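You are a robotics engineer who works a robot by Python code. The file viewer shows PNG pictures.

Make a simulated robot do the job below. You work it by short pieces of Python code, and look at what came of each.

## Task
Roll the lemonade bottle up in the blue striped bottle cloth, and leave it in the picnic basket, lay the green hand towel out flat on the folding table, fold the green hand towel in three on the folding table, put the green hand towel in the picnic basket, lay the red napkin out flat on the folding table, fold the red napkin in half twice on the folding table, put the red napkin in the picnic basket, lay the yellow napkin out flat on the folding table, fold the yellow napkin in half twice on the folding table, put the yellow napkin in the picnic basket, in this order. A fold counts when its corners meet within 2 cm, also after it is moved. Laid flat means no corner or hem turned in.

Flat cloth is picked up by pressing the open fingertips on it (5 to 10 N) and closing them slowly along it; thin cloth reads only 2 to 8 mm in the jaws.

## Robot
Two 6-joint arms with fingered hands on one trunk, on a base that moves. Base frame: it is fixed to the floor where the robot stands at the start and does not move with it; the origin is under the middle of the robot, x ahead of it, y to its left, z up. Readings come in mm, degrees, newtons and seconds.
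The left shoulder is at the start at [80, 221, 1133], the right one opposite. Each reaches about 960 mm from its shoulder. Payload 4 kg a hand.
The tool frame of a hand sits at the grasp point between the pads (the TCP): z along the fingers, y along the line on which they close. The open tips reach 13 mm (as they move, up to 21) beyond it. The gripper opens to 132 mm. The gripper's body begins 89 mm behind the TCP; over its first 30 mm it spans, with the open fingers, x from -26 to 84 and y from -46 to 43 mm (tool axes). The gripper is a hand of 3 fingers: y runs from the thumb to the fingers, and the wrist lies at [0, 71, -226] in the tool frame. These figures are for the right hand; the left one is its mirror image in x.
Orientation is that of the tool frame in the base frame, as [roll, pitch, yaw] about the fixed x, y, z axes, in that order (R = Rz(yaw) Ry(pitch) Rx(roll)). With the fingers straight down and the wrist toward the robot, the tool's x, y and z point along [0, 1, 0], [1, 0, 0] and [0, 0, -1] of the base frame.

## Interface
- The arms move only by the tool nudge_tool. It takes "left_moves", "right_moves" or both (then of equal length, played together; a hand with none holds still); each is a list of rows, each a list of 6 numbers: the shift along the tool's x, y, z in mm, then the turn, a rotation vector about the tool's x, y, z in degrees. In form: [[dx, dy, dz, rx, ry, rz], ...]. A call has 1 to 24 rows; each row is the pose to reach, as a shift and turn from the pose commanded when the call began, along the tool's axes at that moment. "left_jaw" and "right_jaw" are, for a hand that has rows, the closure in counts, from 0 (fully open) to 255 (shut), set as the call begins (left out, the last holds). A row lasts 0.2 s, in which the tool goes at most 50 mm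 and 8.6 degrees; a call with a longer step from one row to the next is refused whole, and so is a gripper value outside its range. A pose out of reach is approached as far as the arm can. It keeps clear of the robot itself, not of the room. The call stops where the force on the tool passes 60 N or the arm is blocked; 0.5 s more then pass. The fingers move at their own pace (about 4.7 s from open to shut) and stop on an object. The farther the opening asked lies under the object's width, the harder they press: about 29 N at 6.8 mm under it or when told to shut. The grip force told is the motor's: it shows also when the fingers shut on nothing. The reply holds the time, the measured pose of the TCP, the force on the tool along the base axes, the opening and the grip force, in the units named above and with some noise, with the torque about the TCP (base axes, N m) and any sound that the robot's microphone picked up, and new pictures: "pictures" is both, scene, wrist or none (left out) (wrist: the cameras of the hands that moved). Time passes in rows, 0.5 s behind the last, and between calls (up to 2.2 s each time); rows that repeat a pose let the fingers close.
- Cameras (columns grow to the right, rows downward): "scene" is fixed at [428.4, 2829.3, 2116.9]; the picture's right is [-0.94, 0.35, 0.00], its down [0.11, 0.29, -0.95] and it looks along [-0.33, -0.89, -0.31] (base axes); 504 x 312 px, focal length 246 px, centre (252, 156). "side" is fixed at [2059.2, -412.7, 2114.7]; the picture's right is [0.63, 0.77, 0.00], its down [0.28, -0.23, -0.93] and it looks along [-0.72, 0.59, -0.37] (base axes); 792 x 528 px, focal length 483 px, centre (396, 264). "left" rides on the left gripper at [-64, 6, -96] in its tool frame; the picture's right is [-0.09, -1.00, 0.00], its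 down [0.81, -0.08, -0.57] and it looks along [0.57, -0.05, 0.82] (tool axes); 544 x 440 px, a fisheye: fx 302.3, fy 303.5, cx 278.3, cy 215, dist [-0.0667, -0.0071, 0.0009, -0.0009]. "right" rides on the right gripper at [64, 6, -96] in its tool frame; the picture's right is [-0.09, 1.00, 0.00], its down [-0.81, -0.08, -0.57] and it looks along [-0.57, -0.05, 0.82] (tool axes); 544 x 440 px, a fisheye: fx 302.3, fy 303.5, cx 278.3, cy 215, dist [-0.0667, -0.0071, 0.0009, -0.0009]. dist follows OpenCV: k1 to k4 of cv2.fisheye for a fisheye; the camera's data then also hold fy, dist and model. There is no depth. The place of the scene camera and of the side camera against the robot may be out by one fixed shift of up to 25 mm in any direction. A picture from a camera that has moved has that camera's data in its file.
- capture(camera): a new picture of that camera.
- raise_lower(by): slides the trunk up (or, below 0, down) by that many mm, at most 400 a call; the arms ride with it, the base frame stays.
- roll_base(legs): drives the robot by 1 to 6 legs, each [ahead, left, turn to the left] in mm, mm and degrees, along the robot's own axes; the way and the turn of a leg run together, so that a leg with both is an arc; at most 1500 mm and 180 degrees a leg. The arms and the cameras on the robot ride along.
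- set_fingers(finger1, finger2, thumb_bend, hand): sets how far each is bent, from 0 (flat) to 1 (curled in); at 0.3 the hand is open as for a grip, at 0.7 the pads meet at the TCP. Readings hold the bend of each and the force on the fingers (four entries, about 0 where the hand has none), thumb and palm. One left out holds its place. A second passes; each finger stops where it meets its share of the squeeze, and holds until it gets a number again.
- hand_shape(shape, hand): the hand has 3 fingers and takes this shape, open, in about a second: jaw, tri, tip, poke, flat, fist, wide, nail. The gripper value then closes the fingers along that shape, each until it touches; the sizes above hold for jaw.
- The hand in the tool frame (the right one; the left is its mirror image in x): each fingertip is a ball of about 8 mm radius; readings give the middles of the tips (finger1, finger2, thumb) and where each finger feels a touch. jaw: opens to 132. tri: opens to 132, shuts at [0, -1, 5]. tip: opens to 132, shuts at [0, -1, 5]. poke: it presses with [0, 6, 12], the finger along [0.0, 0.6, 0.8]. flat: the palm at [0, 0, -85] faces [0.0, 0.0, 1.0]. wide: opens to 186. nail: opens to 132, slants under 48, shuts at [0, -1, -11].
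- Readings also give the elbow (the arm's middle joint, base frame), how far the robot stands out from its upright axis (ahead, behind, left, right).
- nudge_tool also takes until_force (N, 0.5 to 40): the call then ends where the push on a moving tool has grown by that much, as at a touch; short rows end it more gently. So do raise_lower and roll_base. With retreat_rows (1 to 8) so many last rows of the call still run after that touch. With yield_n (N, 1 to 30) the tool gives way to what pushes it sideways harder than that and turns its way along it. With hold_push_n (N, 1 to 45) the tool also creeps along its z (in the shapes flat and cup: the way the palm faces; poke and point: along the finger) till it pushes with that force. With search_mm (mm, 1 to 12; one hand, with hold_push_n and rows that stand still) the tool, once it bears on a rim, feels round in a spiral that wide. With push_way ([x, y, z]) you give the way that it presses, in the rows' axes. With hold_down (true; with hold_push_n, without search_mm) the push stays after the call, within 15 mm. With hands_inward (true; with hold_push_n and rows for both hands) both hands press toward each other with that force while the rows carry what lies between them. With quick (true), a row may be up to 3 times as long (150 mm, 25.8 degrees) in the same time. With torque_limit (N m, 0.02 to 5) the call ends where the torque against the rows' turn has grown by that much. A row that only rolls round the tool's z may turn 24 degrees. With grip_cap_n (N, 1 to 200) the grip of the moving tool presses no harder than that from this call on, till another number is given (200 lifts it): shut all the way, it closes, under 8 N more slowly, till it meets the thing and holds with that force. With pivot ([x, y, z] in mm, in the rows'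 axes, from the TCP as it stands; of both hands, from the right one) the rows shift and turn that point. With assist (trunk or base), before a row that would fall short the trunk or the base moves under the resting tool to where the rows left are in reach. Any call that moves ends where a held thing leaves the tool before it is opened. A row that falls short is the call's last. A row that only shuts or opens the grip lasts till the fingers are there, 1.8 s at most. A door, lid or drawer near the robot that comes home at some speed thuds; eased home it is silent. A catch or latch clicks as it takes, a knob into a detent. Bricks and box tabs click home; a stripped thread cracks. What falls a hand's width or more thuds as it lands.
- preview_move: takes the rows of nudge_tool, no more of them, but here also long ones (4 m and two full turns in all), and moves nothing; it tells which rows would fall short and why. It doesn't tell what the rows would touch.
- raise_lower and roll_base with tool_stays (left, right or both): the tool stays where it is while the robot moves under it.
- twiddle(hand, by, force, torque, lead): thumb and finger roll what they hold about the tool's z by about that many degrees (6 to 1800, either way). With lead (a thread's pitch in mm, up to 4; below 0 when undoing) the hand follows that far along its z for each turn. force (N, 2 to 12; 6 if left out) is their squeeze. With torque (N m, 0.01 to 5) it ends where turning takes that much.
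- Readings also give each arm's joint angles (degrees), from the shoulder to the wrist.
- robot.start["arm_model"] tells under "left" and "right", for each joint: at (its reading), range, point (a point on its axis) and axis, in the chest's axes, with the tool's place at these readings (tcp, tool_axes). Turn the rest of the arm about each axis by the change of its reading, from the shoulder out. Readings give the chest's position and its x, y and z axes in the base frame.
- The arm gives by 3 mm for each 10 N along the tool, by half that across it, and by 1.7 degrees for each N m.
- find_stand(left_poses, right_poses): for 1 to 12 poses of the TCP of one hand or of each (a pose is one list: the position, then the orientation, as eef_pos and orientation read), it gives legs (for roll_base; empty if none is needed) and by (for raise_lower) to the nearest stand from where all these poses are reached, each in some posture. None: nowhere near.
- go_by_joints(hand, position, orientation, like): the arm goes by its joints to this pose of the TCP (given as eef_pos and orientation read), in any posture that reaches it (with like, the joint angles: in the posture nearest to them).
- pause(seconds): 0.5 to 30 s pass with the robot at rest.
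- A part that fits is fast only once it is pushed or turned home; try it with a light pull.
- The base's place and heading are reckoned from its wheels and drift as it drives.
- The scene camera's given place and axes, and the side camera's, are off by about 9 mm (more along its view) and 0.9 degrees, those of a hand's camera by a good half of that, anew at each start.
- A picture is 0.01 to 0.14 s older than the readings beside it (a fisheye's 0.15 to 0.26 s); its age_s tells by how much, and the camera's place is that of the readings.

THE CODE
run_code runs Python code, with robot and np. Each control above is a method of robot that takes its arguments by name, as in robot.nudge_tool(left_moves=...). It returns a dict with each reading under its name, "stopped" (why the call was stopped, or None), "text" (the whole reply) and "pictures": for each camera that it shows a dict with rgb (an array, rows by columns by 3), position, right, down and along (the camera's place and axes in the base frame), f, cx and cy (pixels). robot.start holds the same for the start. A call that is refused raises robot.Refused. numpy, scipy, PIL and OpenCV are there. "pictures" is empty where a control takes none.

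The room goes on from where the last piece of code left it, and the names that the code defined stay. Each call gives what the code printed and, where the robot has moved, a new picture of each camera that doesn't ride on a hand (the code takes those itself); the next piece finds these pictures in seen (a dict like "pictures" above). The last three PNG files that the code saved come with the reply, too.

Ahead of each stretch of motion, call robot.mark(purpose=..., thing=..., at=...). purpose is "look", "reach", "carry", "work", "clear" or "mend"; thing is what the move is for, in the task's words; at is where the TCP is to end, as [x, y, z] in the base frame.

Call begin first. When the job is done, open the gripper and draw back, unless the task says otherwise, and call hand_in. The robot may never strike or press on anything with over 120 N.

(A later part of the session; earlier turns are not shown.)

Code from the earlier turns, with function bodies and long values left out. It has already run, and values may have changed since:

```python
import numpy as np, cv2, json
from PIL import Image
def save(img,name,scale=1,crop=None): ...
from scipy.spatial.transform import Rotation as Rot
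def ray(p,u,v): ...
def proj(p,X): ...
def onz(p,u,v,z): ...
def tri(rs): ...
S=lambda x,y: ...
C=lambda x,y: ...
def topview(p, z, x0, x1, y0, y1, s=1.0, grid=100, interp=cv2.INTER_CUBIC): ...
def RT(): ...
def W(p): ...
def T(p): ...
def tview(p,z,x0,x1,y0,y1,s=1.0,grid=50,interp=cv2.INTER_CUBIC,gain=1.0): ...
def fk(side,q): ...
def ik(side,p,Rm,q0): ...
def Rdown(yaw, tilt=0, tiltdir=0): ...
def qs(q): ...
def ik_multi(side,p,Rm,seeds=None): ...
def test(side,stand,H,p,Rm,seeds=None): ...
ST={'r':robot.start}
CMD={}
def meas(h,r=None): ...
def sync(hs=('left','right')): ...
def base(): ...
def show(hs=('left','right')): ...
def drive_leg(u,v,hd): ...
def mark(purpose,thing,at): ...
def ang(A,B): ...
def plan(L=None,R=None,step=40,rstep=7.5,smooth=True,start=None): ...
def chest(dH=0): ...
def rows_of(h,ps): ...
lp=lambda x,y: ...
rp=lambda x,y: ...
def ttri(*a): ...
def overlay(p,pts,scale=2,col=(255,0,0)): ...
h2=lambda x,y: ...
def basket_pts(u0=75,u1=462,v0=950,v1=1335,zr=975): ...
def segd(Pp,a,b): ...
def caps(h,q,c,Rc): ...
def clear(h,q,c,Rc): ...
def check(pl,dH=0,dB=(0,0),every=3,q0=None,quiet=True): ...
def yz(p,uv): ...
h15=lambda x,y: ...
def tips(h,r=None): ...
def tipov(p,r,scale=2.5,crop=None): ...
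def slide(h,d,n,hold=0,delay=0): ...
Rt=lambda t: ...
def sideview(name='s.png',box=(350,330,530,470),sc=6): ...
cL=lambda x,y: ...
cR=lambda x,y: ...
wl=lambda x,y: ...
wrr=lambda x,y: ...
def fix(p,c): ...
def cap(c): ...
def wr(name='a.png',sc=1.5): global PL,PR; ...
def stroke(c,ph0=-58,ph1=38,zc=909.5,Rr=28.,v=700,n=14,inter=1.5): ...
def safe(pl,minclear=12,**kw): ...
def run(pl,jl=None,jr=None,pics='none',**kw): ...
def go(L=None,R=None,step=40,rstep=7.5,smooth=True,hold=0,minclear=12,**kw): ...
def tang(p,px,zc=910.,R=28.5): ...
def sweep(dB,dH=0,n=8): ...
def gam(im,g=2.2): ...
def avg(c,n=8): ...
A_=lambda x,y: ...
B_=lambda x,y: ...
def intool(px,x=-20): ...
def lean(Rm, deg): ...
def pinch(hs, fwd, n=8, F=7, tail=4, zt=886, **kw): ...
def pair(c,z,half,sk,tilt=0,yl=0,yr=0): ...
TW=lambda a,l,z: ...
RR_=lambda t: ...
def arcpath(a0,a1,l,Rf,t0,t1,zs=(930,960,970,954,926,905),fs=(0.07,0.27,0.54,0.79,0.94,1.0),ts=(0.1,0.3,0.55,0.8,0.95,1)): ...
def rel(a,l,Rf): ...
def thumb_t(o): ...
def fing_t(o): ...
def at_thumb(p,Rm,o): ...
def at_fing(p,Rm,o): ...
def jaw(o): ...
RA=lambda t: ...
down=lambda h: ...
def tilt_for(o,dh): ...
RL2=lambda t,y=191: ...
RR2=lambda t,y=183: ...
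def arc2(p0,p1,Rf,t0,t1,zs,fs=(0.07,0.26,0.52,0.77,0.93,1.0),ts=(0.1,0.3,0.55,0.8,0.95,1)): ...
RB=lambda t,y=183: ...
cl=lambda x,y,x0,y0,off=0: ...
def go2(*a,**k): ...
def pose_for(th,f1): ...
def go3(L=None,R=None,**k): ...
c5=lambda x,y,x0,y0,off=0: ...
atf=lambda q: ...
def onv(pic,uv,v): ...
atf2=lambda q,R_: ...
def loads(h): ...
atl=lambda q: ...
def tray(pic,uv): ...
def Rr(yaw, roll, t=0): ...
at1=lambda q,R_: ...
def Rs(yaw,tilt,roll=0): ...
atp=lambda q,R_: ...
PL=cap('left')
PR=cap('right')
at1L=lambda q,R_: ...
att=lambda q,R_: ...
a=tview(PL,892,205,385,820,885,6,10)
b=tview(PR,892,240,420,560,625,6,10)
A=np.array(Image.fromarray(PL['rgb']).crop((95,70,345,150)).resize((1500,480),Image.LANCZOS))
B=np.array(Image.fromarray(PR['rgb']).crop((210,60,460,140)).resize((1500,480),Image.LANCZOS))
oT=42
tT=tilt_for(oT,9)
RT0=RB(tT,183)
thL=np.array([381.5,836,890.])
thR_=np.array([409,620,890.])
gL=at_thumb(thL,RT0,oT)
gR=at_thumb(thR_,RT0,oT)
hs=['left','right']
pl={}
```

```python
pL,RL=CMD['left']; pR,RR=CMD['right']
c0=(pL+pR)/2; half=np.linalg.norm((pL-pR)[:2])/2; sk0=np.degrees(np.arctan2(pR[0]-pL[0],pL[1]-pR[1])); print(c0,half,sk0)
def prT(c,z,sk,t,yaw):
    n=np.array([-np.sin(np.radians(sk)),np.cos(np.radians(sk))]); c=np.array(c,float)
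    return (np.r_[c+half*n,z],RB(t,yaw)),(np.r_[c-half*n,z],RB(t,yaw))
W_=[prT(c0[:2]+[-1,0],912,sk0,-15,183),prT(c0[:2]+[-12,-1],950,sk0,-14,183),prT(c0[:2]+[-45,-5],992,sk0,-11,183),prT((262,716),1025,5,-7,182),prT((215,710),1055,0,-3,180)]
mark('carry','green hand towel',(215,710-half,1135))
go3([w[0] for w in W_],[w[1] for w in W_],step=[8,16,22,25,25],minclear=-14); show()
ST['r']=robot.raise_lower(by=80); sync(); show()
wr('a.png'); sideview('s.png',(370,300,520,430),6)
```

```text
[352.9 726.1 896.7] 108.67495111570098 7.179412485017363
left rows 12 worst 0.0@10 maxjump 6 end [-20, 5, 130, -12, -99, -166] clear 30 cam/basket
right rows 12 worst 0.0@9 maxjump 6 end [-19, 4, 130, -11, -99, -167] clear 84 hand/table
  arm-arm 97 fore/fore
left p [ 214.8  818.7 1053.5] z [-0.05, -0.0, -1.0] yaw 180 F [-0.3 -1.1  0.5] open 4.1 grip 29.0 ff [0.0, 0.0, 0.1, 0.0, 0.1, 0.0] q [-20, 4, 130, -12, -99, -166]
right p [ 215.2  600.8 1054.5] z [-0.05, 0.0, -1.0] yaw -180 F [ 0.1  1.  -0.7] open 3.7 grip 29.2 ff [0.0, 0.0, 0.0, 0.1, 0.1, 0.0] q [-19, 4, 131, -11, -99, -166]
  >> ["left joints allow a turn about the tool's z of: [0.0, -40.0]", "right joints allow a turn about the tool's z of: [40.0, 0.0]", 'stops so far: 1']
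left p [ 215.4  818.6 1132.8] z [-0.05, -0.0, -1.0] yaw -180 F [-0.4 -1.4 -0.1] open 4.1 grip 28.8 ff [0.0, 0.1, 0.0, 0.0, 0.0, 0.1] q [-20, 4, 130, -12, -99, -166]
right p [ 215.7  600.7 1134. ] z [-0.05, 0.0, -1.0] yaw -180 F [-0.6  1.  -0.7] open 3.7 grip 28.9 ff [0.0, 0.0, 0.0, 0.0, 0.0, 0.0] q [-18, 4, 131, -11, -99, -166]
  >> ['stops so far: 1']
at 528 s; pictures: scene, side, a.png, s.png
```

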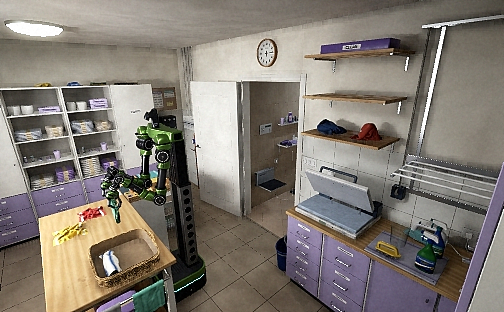

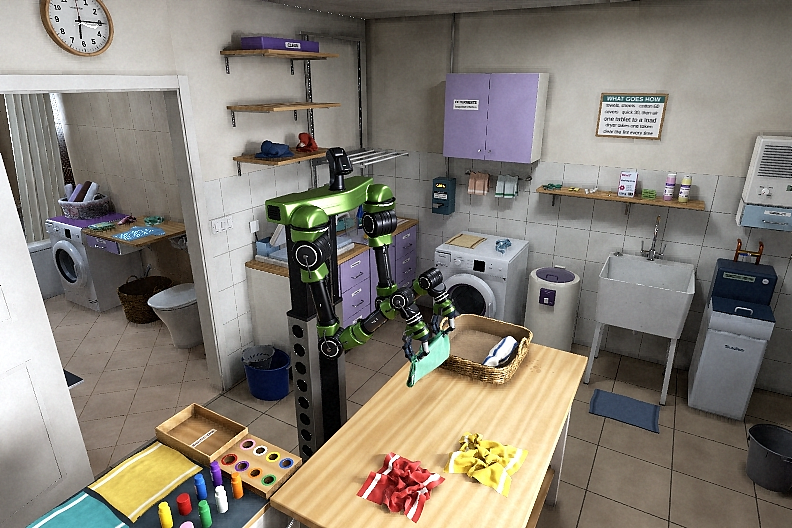

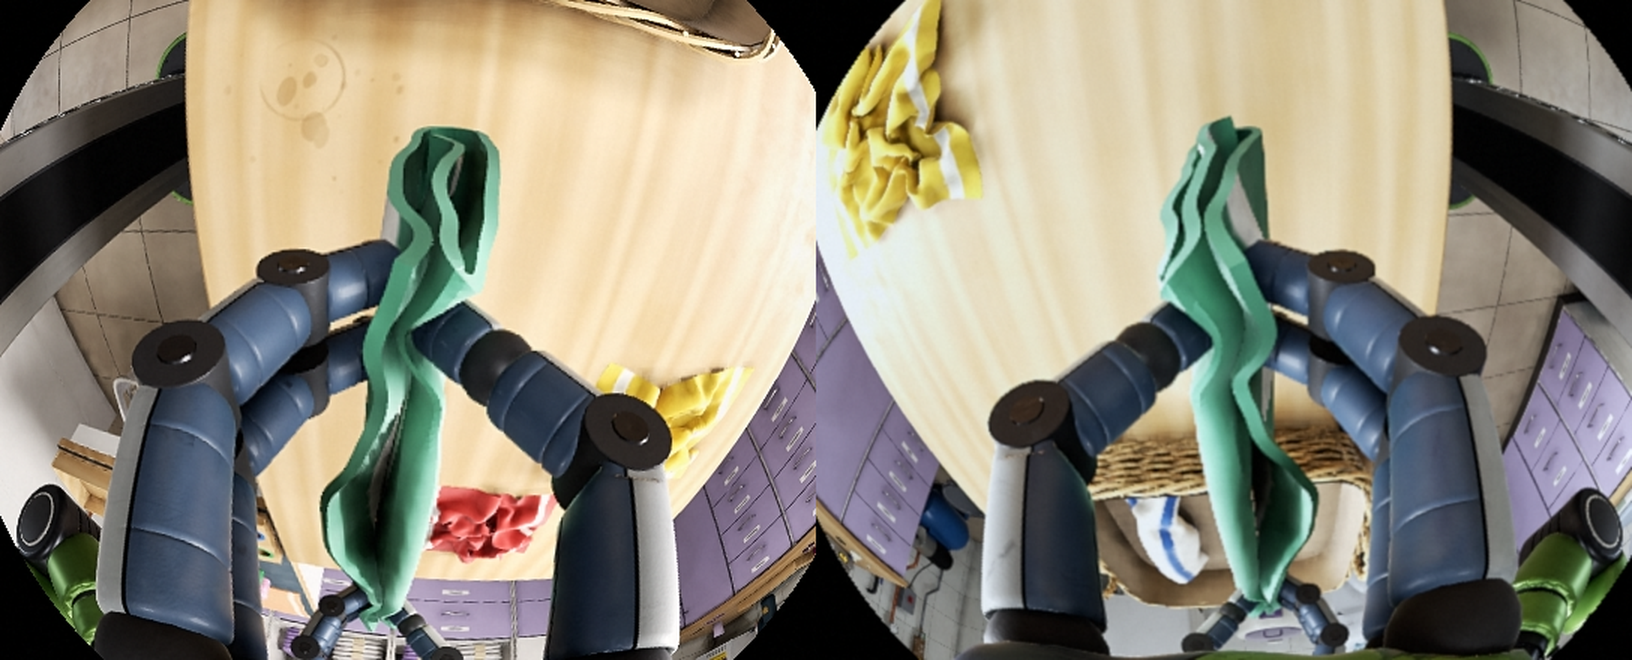

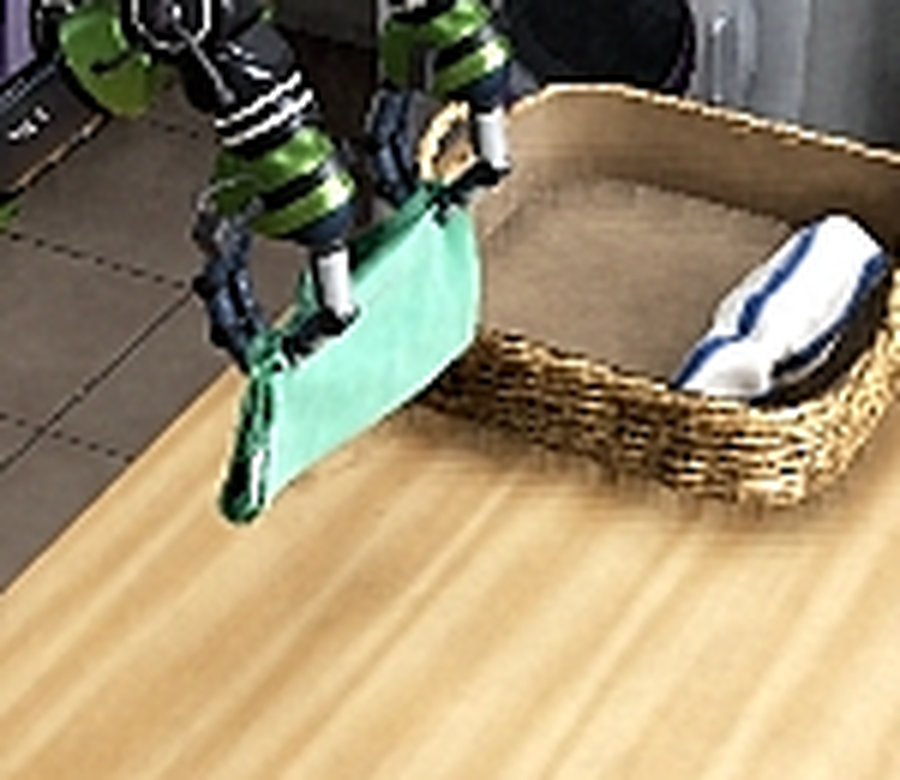

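```python
print(sweep((0,430)))
mark('carry','green hand towel',(215,1030,1134))
ST['r']=robot.roll_base(legs=[drive_leg(-245,1139,0.2)]); sync(); show(); print(base())
wr('a.png')
save(np.hstack([tview(PL,888,40,480,900,1400,1.6,50),tview(PR,888,40,480,900,1400,1.6,50)]),'b.png')
```

```text
(np.float64(134.13396611576238), 'left elbow/basket')
left p [ 213.8 1251.  1133.3] z [-0.05, -0.0, -1.0] yaw -180 F [-0.2 -1.7  0.3] open 4.1 grip 29.6 ff [0.1, 0.1, 0.1, 0.0, 0.1, 0.0] q [-20, 4, 130, -12, -99, -166]
right p [ 215.2 1032.7 1134.8] z [-0.05, 0.0, -1.0] yaw -180 F [0.  1.3 0. ] open 3.7 grip 29.1 ff [0.0, 0.1, 0.0, 0.0, 0.0, 0.2] q [-18, 4, 131, -11, -99, -167]
  >> ['stops so far: 1']
(np.float64(-242.68807590106059), np.float64(1140.085359881198), np.float64(0.5999999999999979))
at 531 s; pictures: scene, side, a.png, b.png
```

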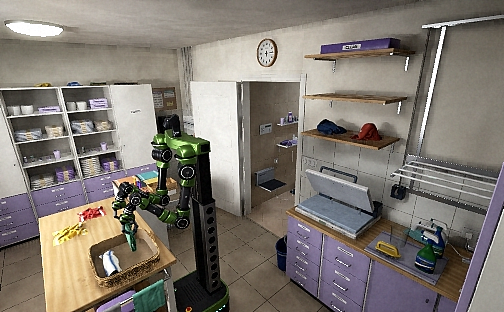

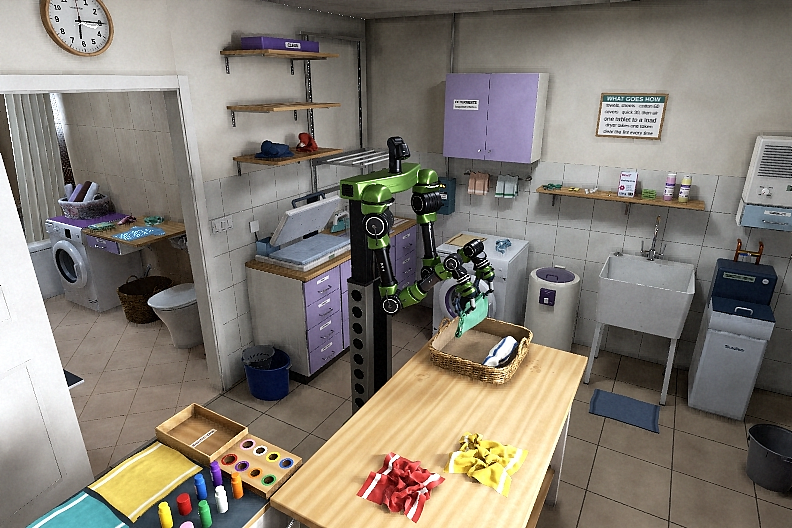

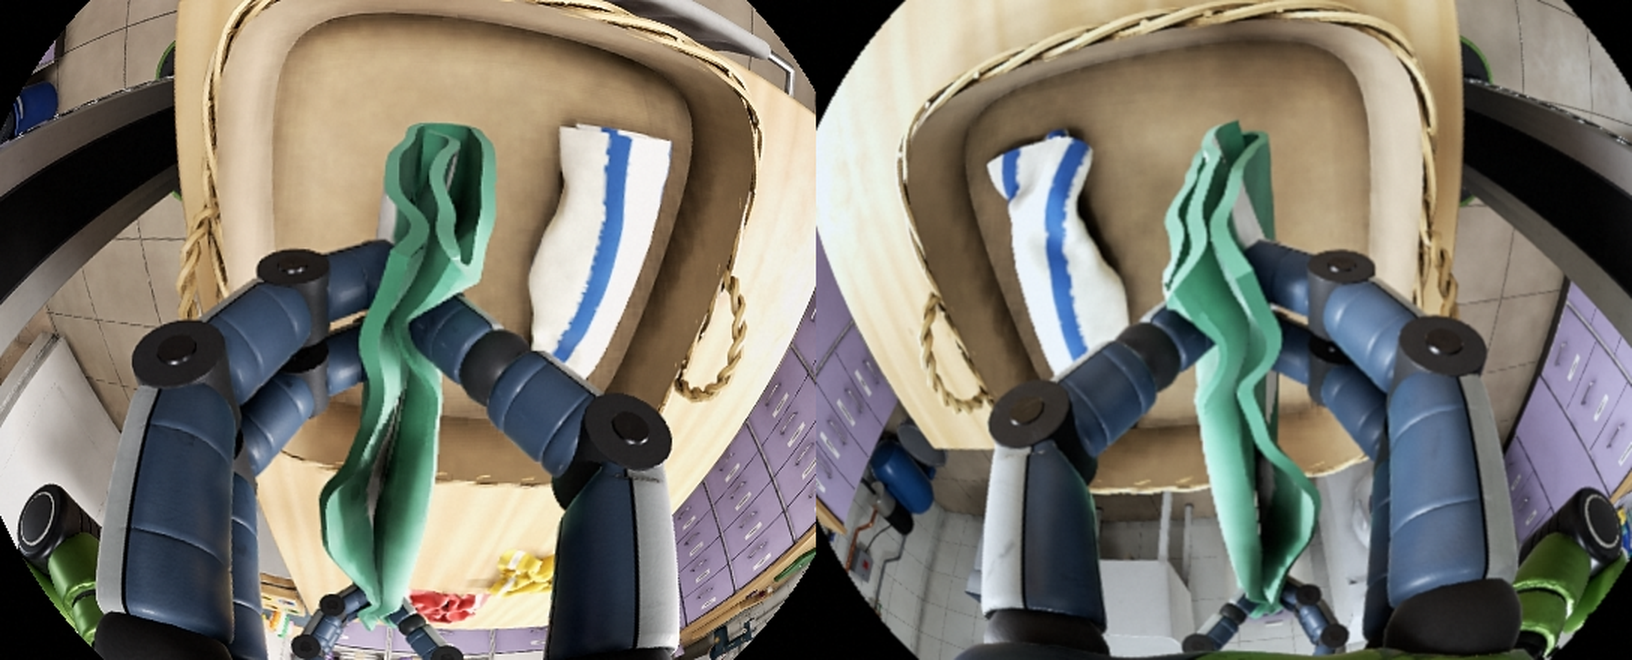

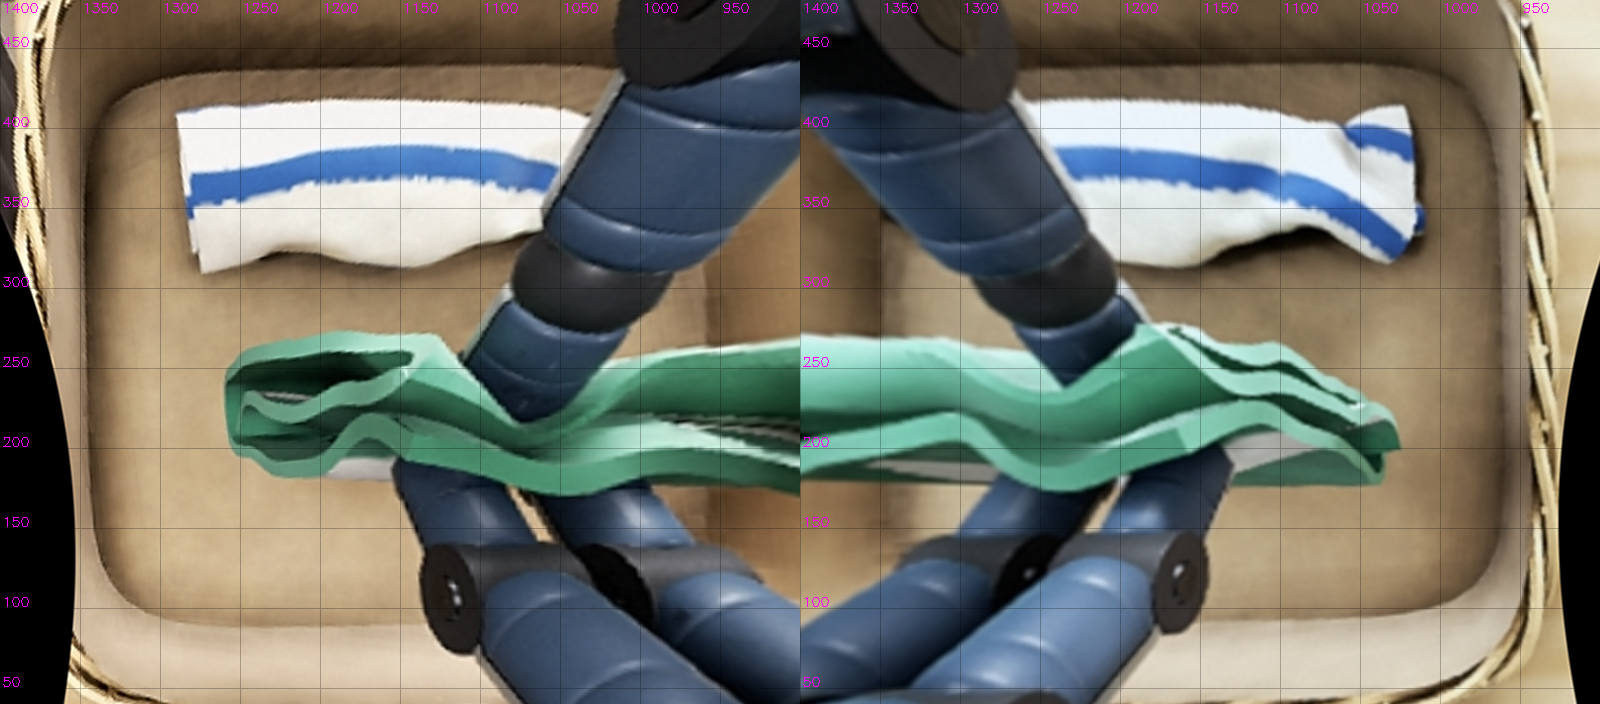

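```python
vc=1143
pts=[((160,vc),1095,-2),((116,vc),1045,0),((112,vc),1012,0),((135,vc),1001,-3),((170,vc),983,-8),((200,vc),955,-10),((215,vc),928,-9),((219,vc),914,-7)]
W_=[prT(c,z,0,t,180) for c,z,t in pts]
mark('carry','green hand towel',W_[-1][1][0])
go3([w[0] for w in W_],[w[1] for w in W_],step=[30,22,12,12,14,14,12,7],minclear=5); show()
wr('a.png')
```

```text
left rows 21 worst 0.0@20 maxjump 5 end [-19, -3, 100, -11, -66, -160] clear 35 cam/basket
right rows 21 worst 0.0@2 maxjump 5 end [-18, -4, 101, -11, -65, -160] clear 33 cam/basket
  arm-arm 97 fore/fore
left p [ 219.1 1250.7  914.4] z [-0.12, 0.0, -0.99] yaw -180 F [-0.7 -1.   1.1] open 4.1 grip 29.2 ff [0.0, 0.1, 0.0, 0.0, 0.0, 0.1] q [-19, -4, 101, -11, -66, -160]
right p [ 219.  1033.4  914.9] z [-0.12, 0.0, -0.99] yaw -180 F [0.5 0.7 1.7] open 3.8 grip 29.1 ff [0.1, 0.0, 0.0, 0.0, 0.0, 0.1] q [-18, -4, 102, -11, -66, -160]
  >> ["left joints allow a turn about the tool's z of: [10.0, -90.0]", "right joints allow a turn about the tool's z of: [90.0, -10.0]", 'stops so far: 1']
at 536 s; pictures: scene, side, a.png
```

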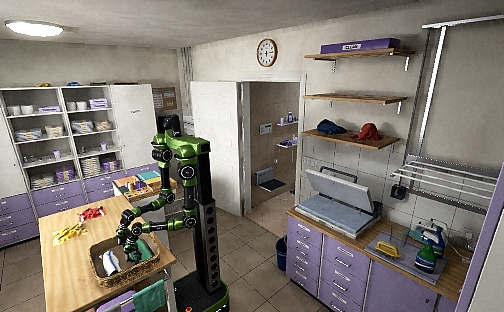

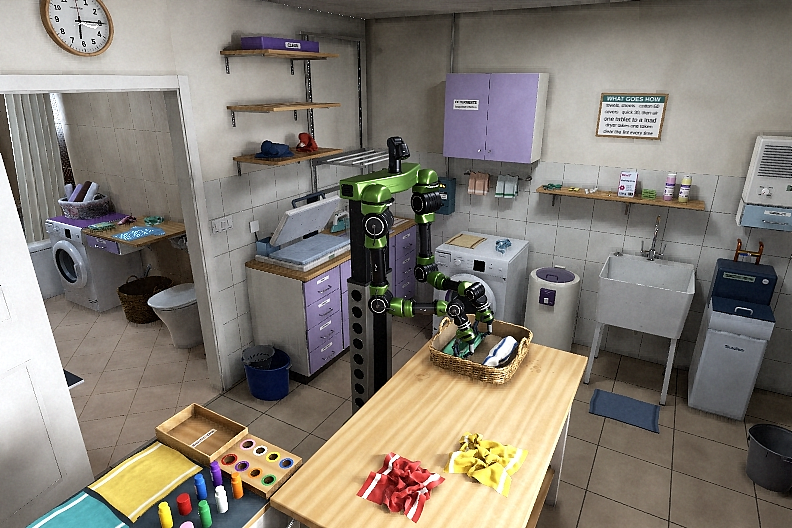

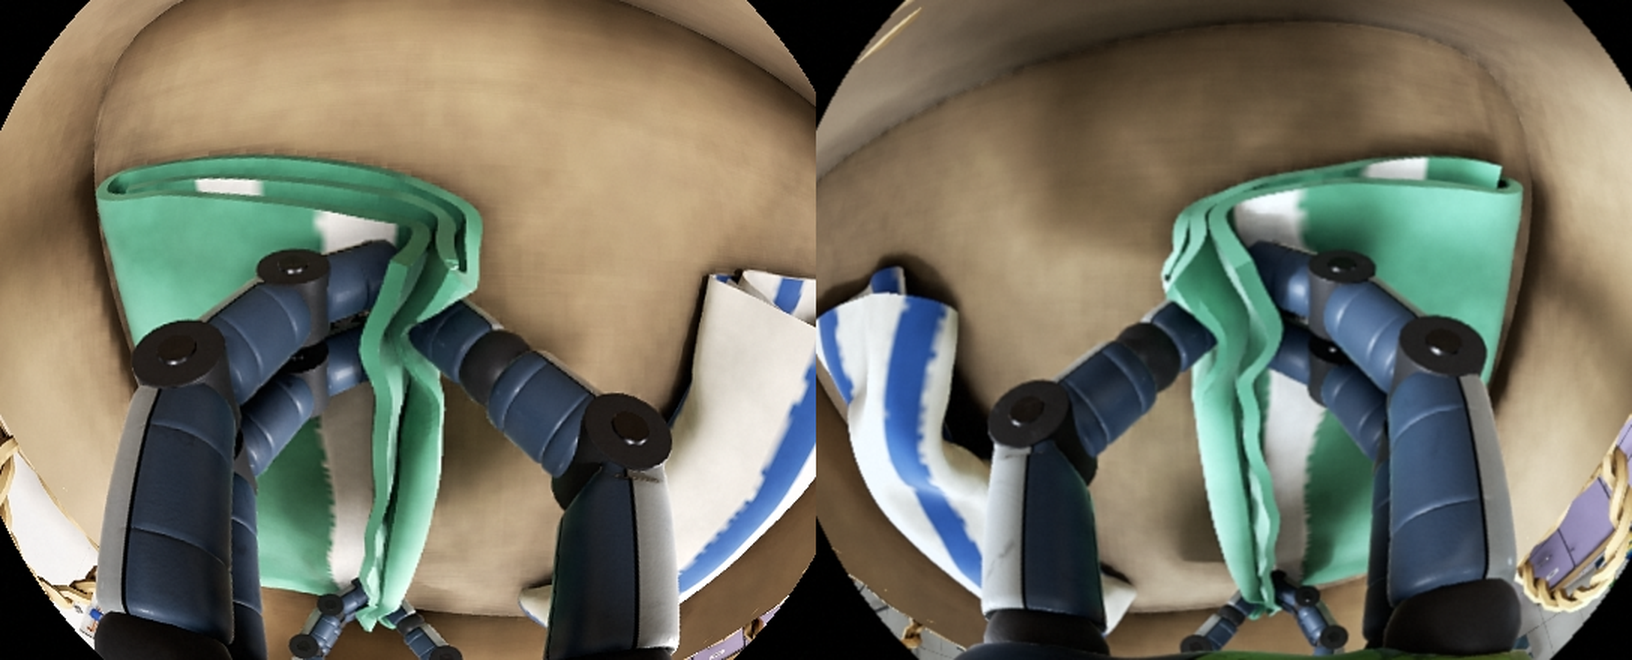

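```python
mark('clear','green hand towel',CMD['right'][0]+[22,0,0])
try:
    run({h:slide(h,[22,0,0],8,1) for h in hs},jl=jaw(46),jr=jaw(46))
except RuntimeError as e: print(e)
show(); print(tips('left'),tips('right'))
wr('a.png')
```

```text
left p [ 241.3 1251.6  913.5] z [-0.12, 0.0, -0.99] yaw -180 F [-1.4 -0.   0.1] open 46.1 grip 0.1 ff [0.0, 0.1, 0.0, 0.0, 0.0, 0.1] q [-18, -1, 97, -11, -65, -161]
right p [ 240.9 1033.1  914. ] z [-0.12, 0.0, -0.99] yaw -180 F [-0.6 -0.2  0.5] open 28.6 grip 0.6 ff [0.0, 0.0, 0.1, 0.0, 0.0, 0.1] q [-17, -1, 98, -10, -65, -161]
  >> ["left joints allow a turn about the tool's z of: [0.0, -90.0]", "right joints allow a turn about the tool's z of: [90.0, 0.0]", 'stops so far: 1']
[[ 208.6 1263.5  911.5]
 [ 209.5 1240.4  911.7]
 [ 272.1 1252.7  905.6]] [[ 219.1 1021.1  911.2]
 [ 219.4 1044.7  911.1]
 [ 262.3 1032.9  906.8]]
at 539 s; pictures: scene, side, a.png
```

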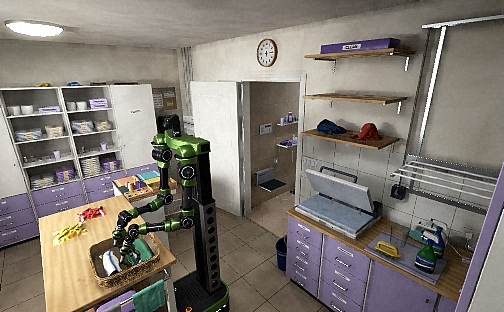

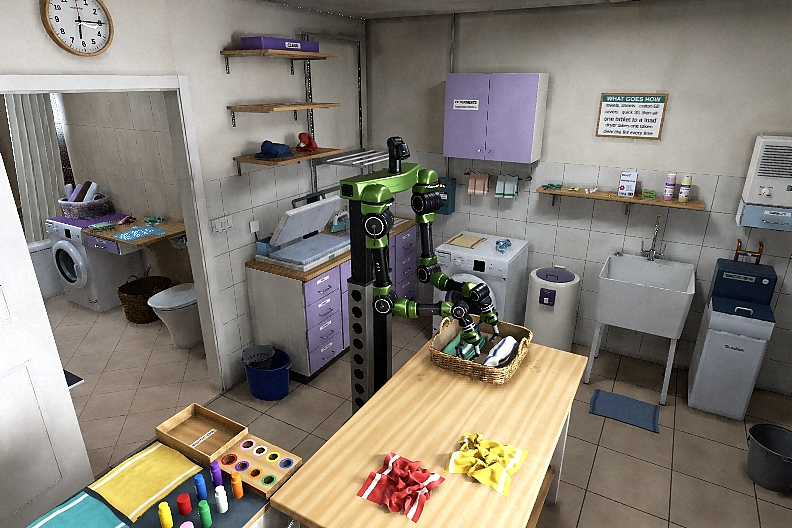

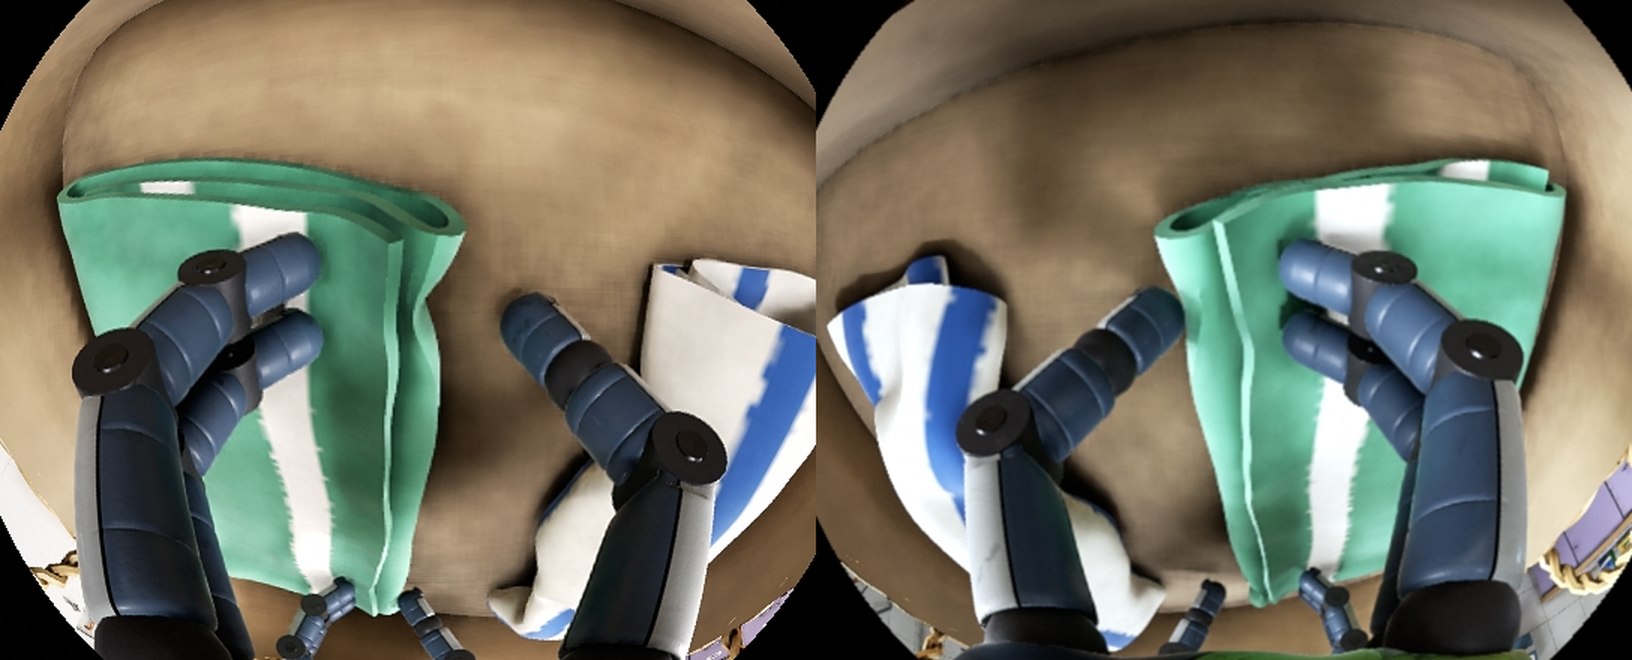

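```python
pL,RL=CMD['left']; pR,RR=CMD['right']
mark('clear','green hand towel',pR+[0,0,60])
go3([(pL+[0,0,16],RL),(pL+[-4,0,60],RL)],[(pR+[0,0,16],RR),(pR+[-4,0,60],RR)],step=[8,22],minclear=5); show()
wr('a.png')
PL['rgb']=avg('left',4); PR['rgb']=avg('right',4)
a=tview(PL,898,85,275,1235,1300,6,10); b=tview(PR,898,85,275,980,1045,6,10)
save(np.hstack([a,b]),'b.png')
```

```text
left rows 5 worst 0.0@4 maxjump 4 end [-18, 0, 107, -10, -75, -163] clear 38 cam/basket
right rows 5 worst 0.0@4 maxjump 4 end [-17, -1, 107, -10, -75, -163] clear 36 cam/basket
  arm-arm 97 fore/fore
left p [ 236.9 1251.   974. ] z [-0.12, 0.0, -0.99] yaw -180 F [-1.1  0.2  0.2] open 46.1 grip 0.0 ff [0.0, 0.0, 0.0, 0.1, 0.0, 0.1] q [-18, 0, 107, -10, -75, -162]
right p [ 236.5 1033.5  973.6] z [-0.12, 0.0, -0.99] yaw -180 F [-0.4  0.4  0. ] open 44.2 grip 0.1 ff [0.0, 0.0, 0.0, 0.0, 0.0, 0.0] q [-17, -1, 108, -10, -75, -163]
  >> ["left joints allow a turn about the tool's z of: [0.0, -80.0]", "right joints allow a turn about the tool's z of: [80.0, 0.0]", 'stops so far: 1']
at 540 s; pictures: scene, side, a.png, b.png
```

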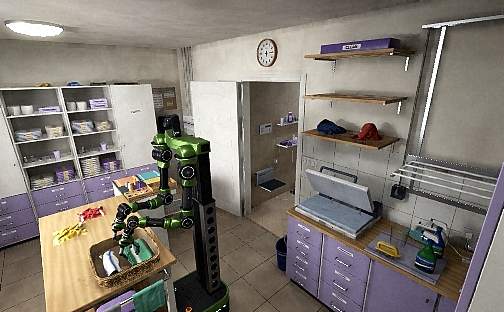

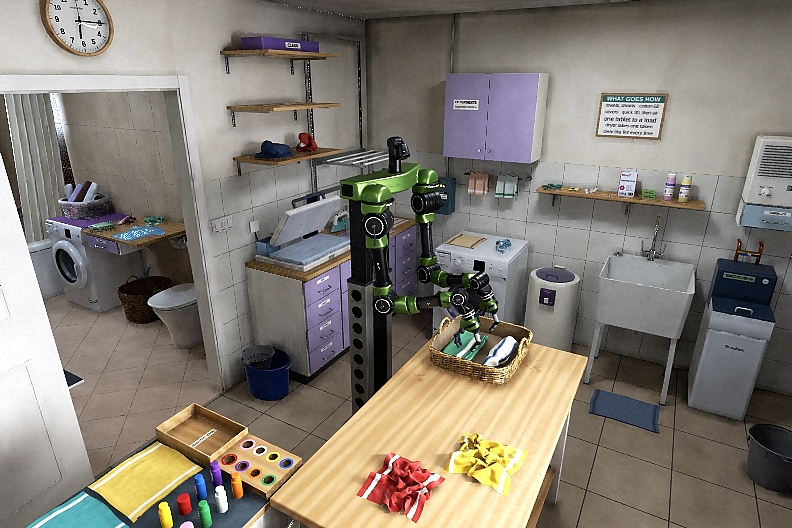

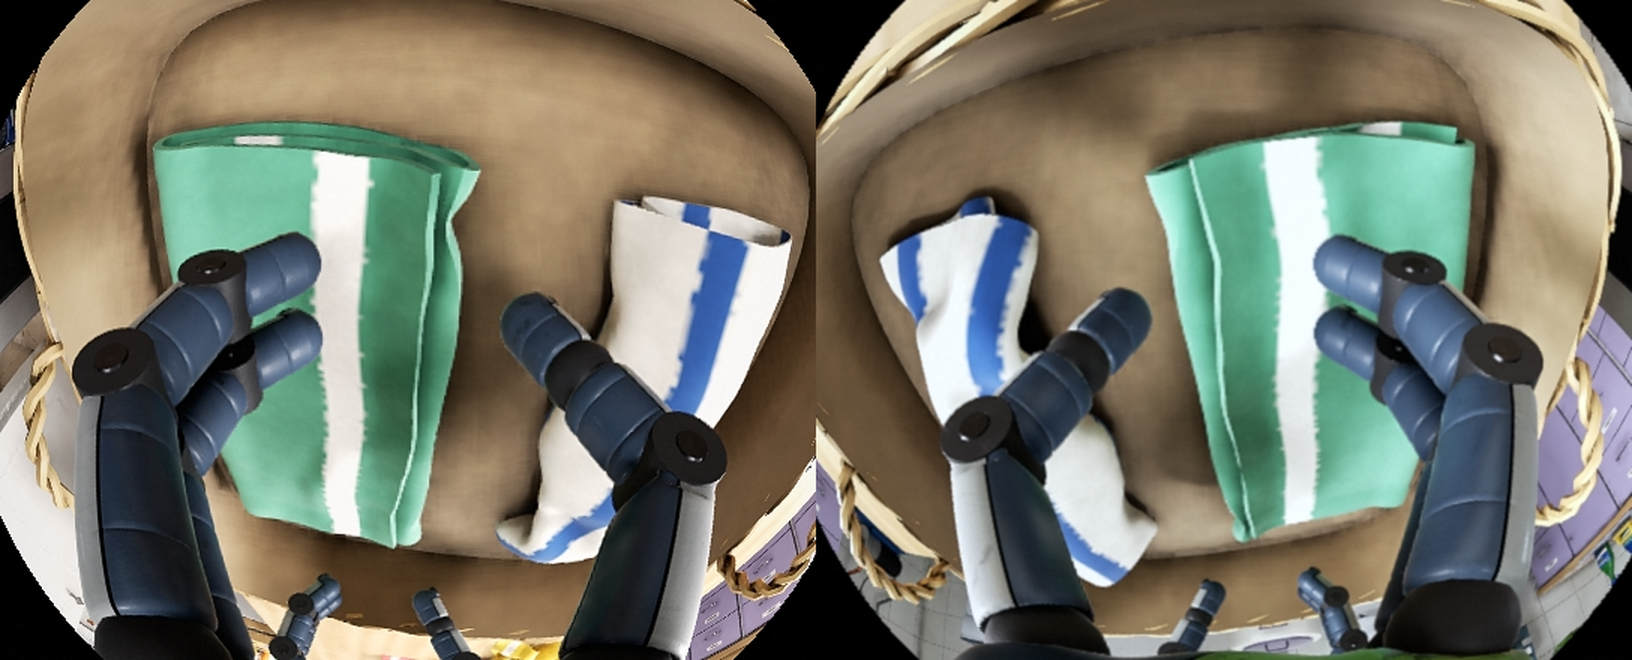

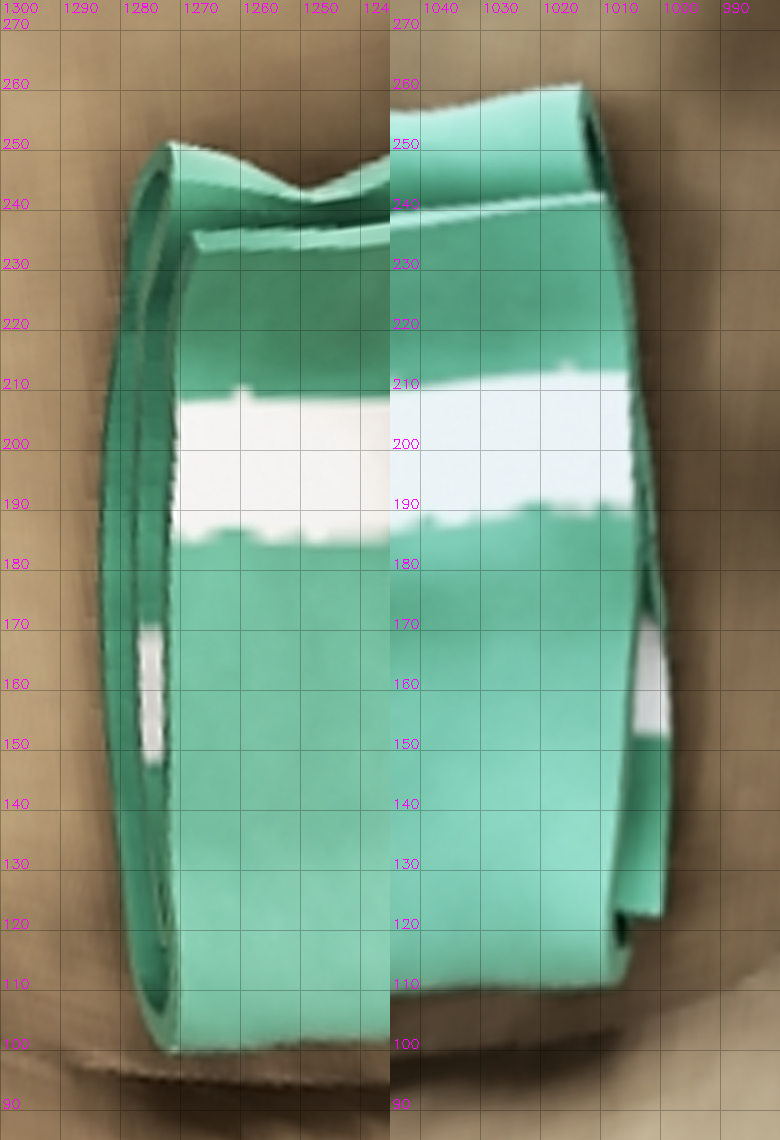

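```python
PL['rgb']=avg('left',10); PR['rgb']=avg('right',10)
def crop(P,box,sc):
    im=np.array(Image.fromarray(P['rgb']).crop(box).resize(((box[2]-box[0])*sc,(box[3]-box[1])*sc),Image.BICUBIC))
    for x in range((box[0]//10+1)*10,box[2],10):
        X=int((x-box[0]+0.5)*sc); cv2.line(im,(X,0),(X,10),(255,0,255),1); cv2.putText(im,str(x),(X-12,24),0,0.45,(255,0,255),1)
    for y in range((box[1]//10+1)*10,box[3],10):
        Y=int((y-box[1]+0.5)*sc); cv2.line(im,(0,Y),(10,Y),(255,0,255),1); cv2.putText(im,str(y),(12,Y+5),0,0.45,(255,0,255),1)
    return im
A=crop(PL,(270,85,330,145),12); B=crop(PR,(255,315,315,375),12)
C=crop(PR,(210,85,270,145),12); D=crop(PL,(235,315,295,375),12)
save(np.vstack([np.hstack([A,B]),np.hstack([C,D])]),'a.png')
PL1,PR1=PL,PR
```

```text
at 540 s; pictures: a.png
```

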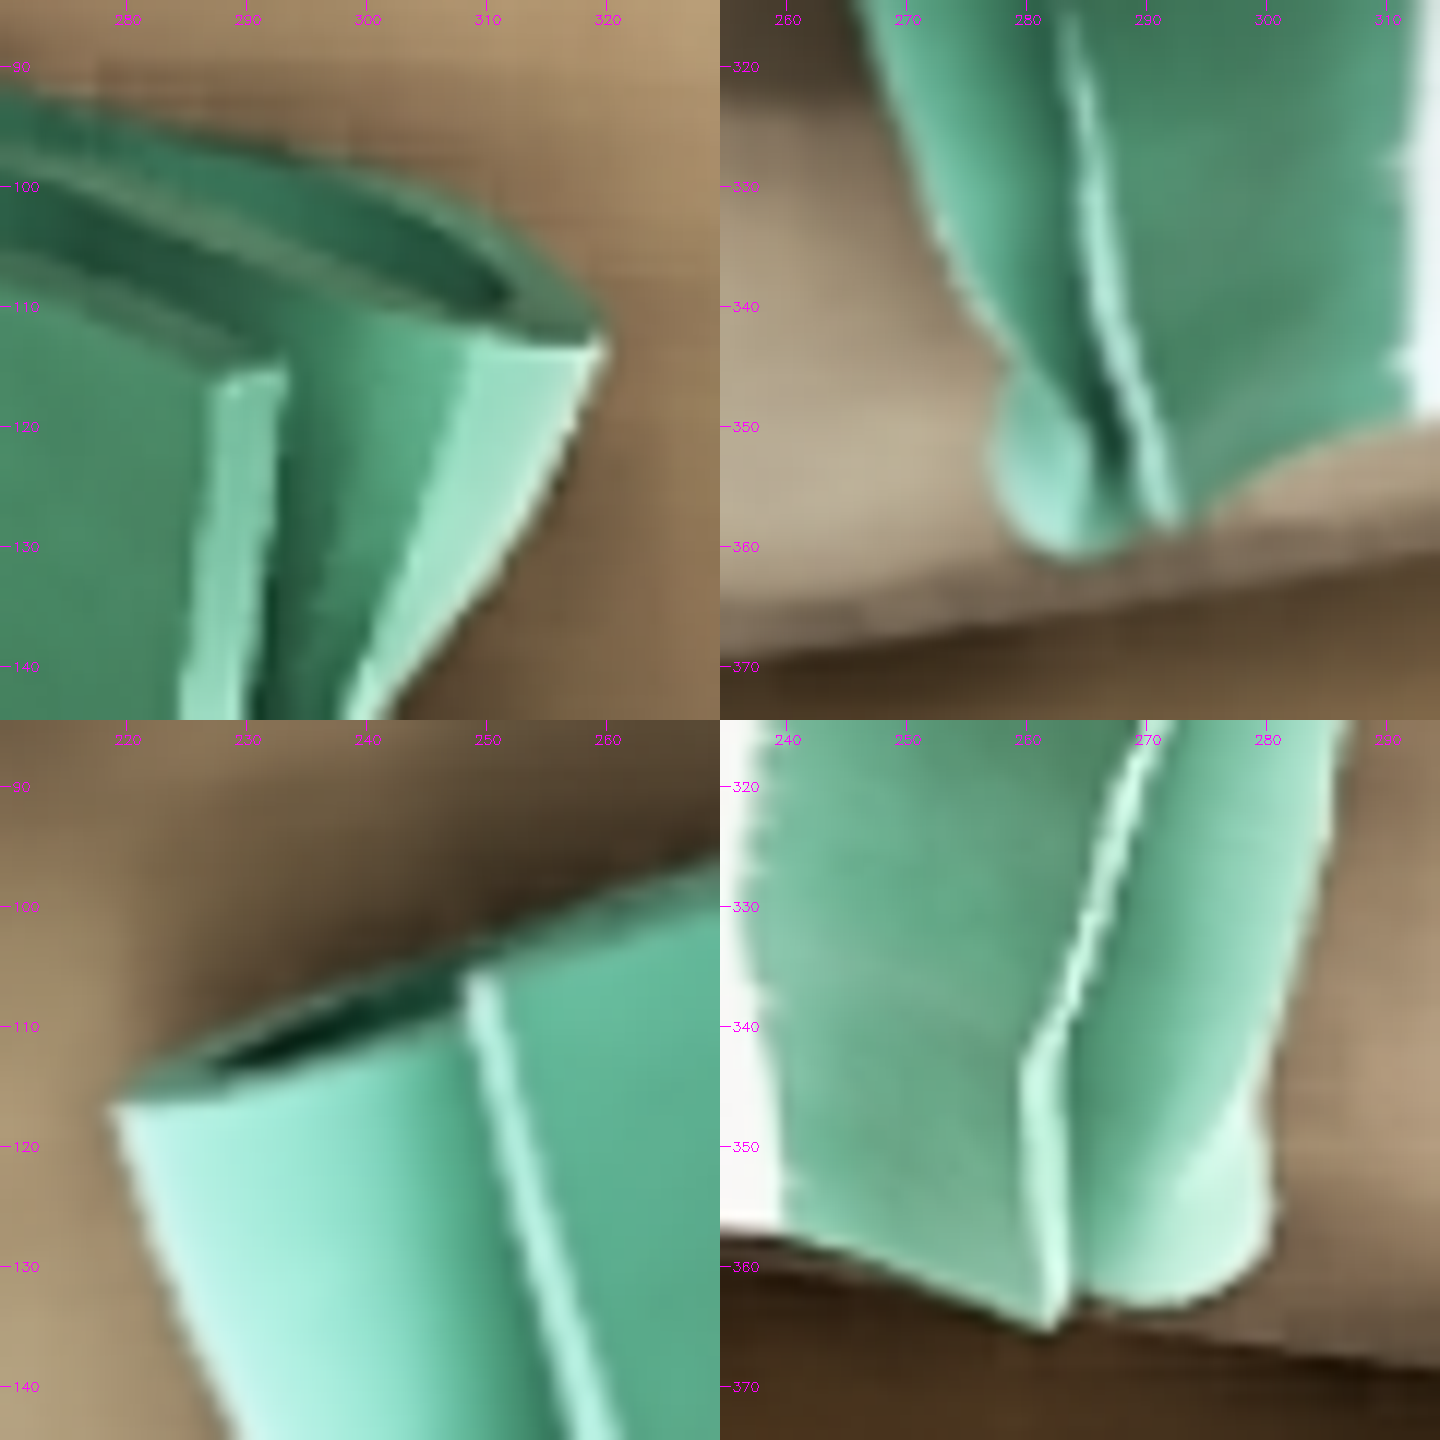

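```python
print('L hem',ttri((PL,(290.2,115.8)),(PR,(291.3,358.3))))
print('L apex',ttri((PL,(317.5,112.5)),(PR,(278.5,355))))
print('L looptop',ttri((PL,(313,112.5)),(PR,(283.5,360))))
print('R hem',ttri((PR,(249.5,105.5)),(PL,(262.3,364))))
print('R apex',ttri((PR,(221.5,115)),(PL,(279,356))))
print('R looptop',ttri((PR,(231,114.5)),(PL,(272,362.5))))
for nm,P,uv in (('L bottom',PL,(305,101.5)),('L bottom',PL,(290,97.5)),('R bottom',PR,(232,110.5))): print(nm,T(onz(P,*uv,890)))
```

```text
L hem (array([ 235.4, 1272.9,  917.7]), array([0.1, 0.1]))
L apex (array([ 249.2, 1275.1,  909.8]), array([0.2, 0.2]))
L looptop (array([ 245.6, 1276.4,  916.7]), array([1.3, 1.3]))
R hem (array([ 242.3, 1004.8,  914.7]), array([0.2, 0.2]))
R apex (array([ 259.1, 1010.9,  903.6]), array([0.3, 0.3]))
R looptop (array([ 252.8, 1009. ,  912.7]), array([0., 0.]))
L bottom [ 241.9 1275.6  890. ]
L bottom [ 232.7 1276.6  890. ]
R bottom [ 253.3 1012.7  890. ]
at 540 s; pictures: none, as the robot has not moved
```

```python
A=crop(PL,(95,70,330,125),6); B=crop(PR,(210,70,445,125),6)
C=crop(PR,(265,310,400,370),10); D=crop(PL,(145,310,280,370),10)
pad=lambda im,w:np.pad(im,((0,0),(0,w-im.shape[1]),(0,0)))
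save(np.vstack([A,B]),'a.png'); save(np.vstack([C,D]),'b.png')
save(np.hstack([tview(PL,925,200,440,960,1330,2,20),tview(PR,925,200,440,960,1330,2,20)]),'c.png')
```

```text
at 540 s; pictures: a.png, b.png, c.png
```

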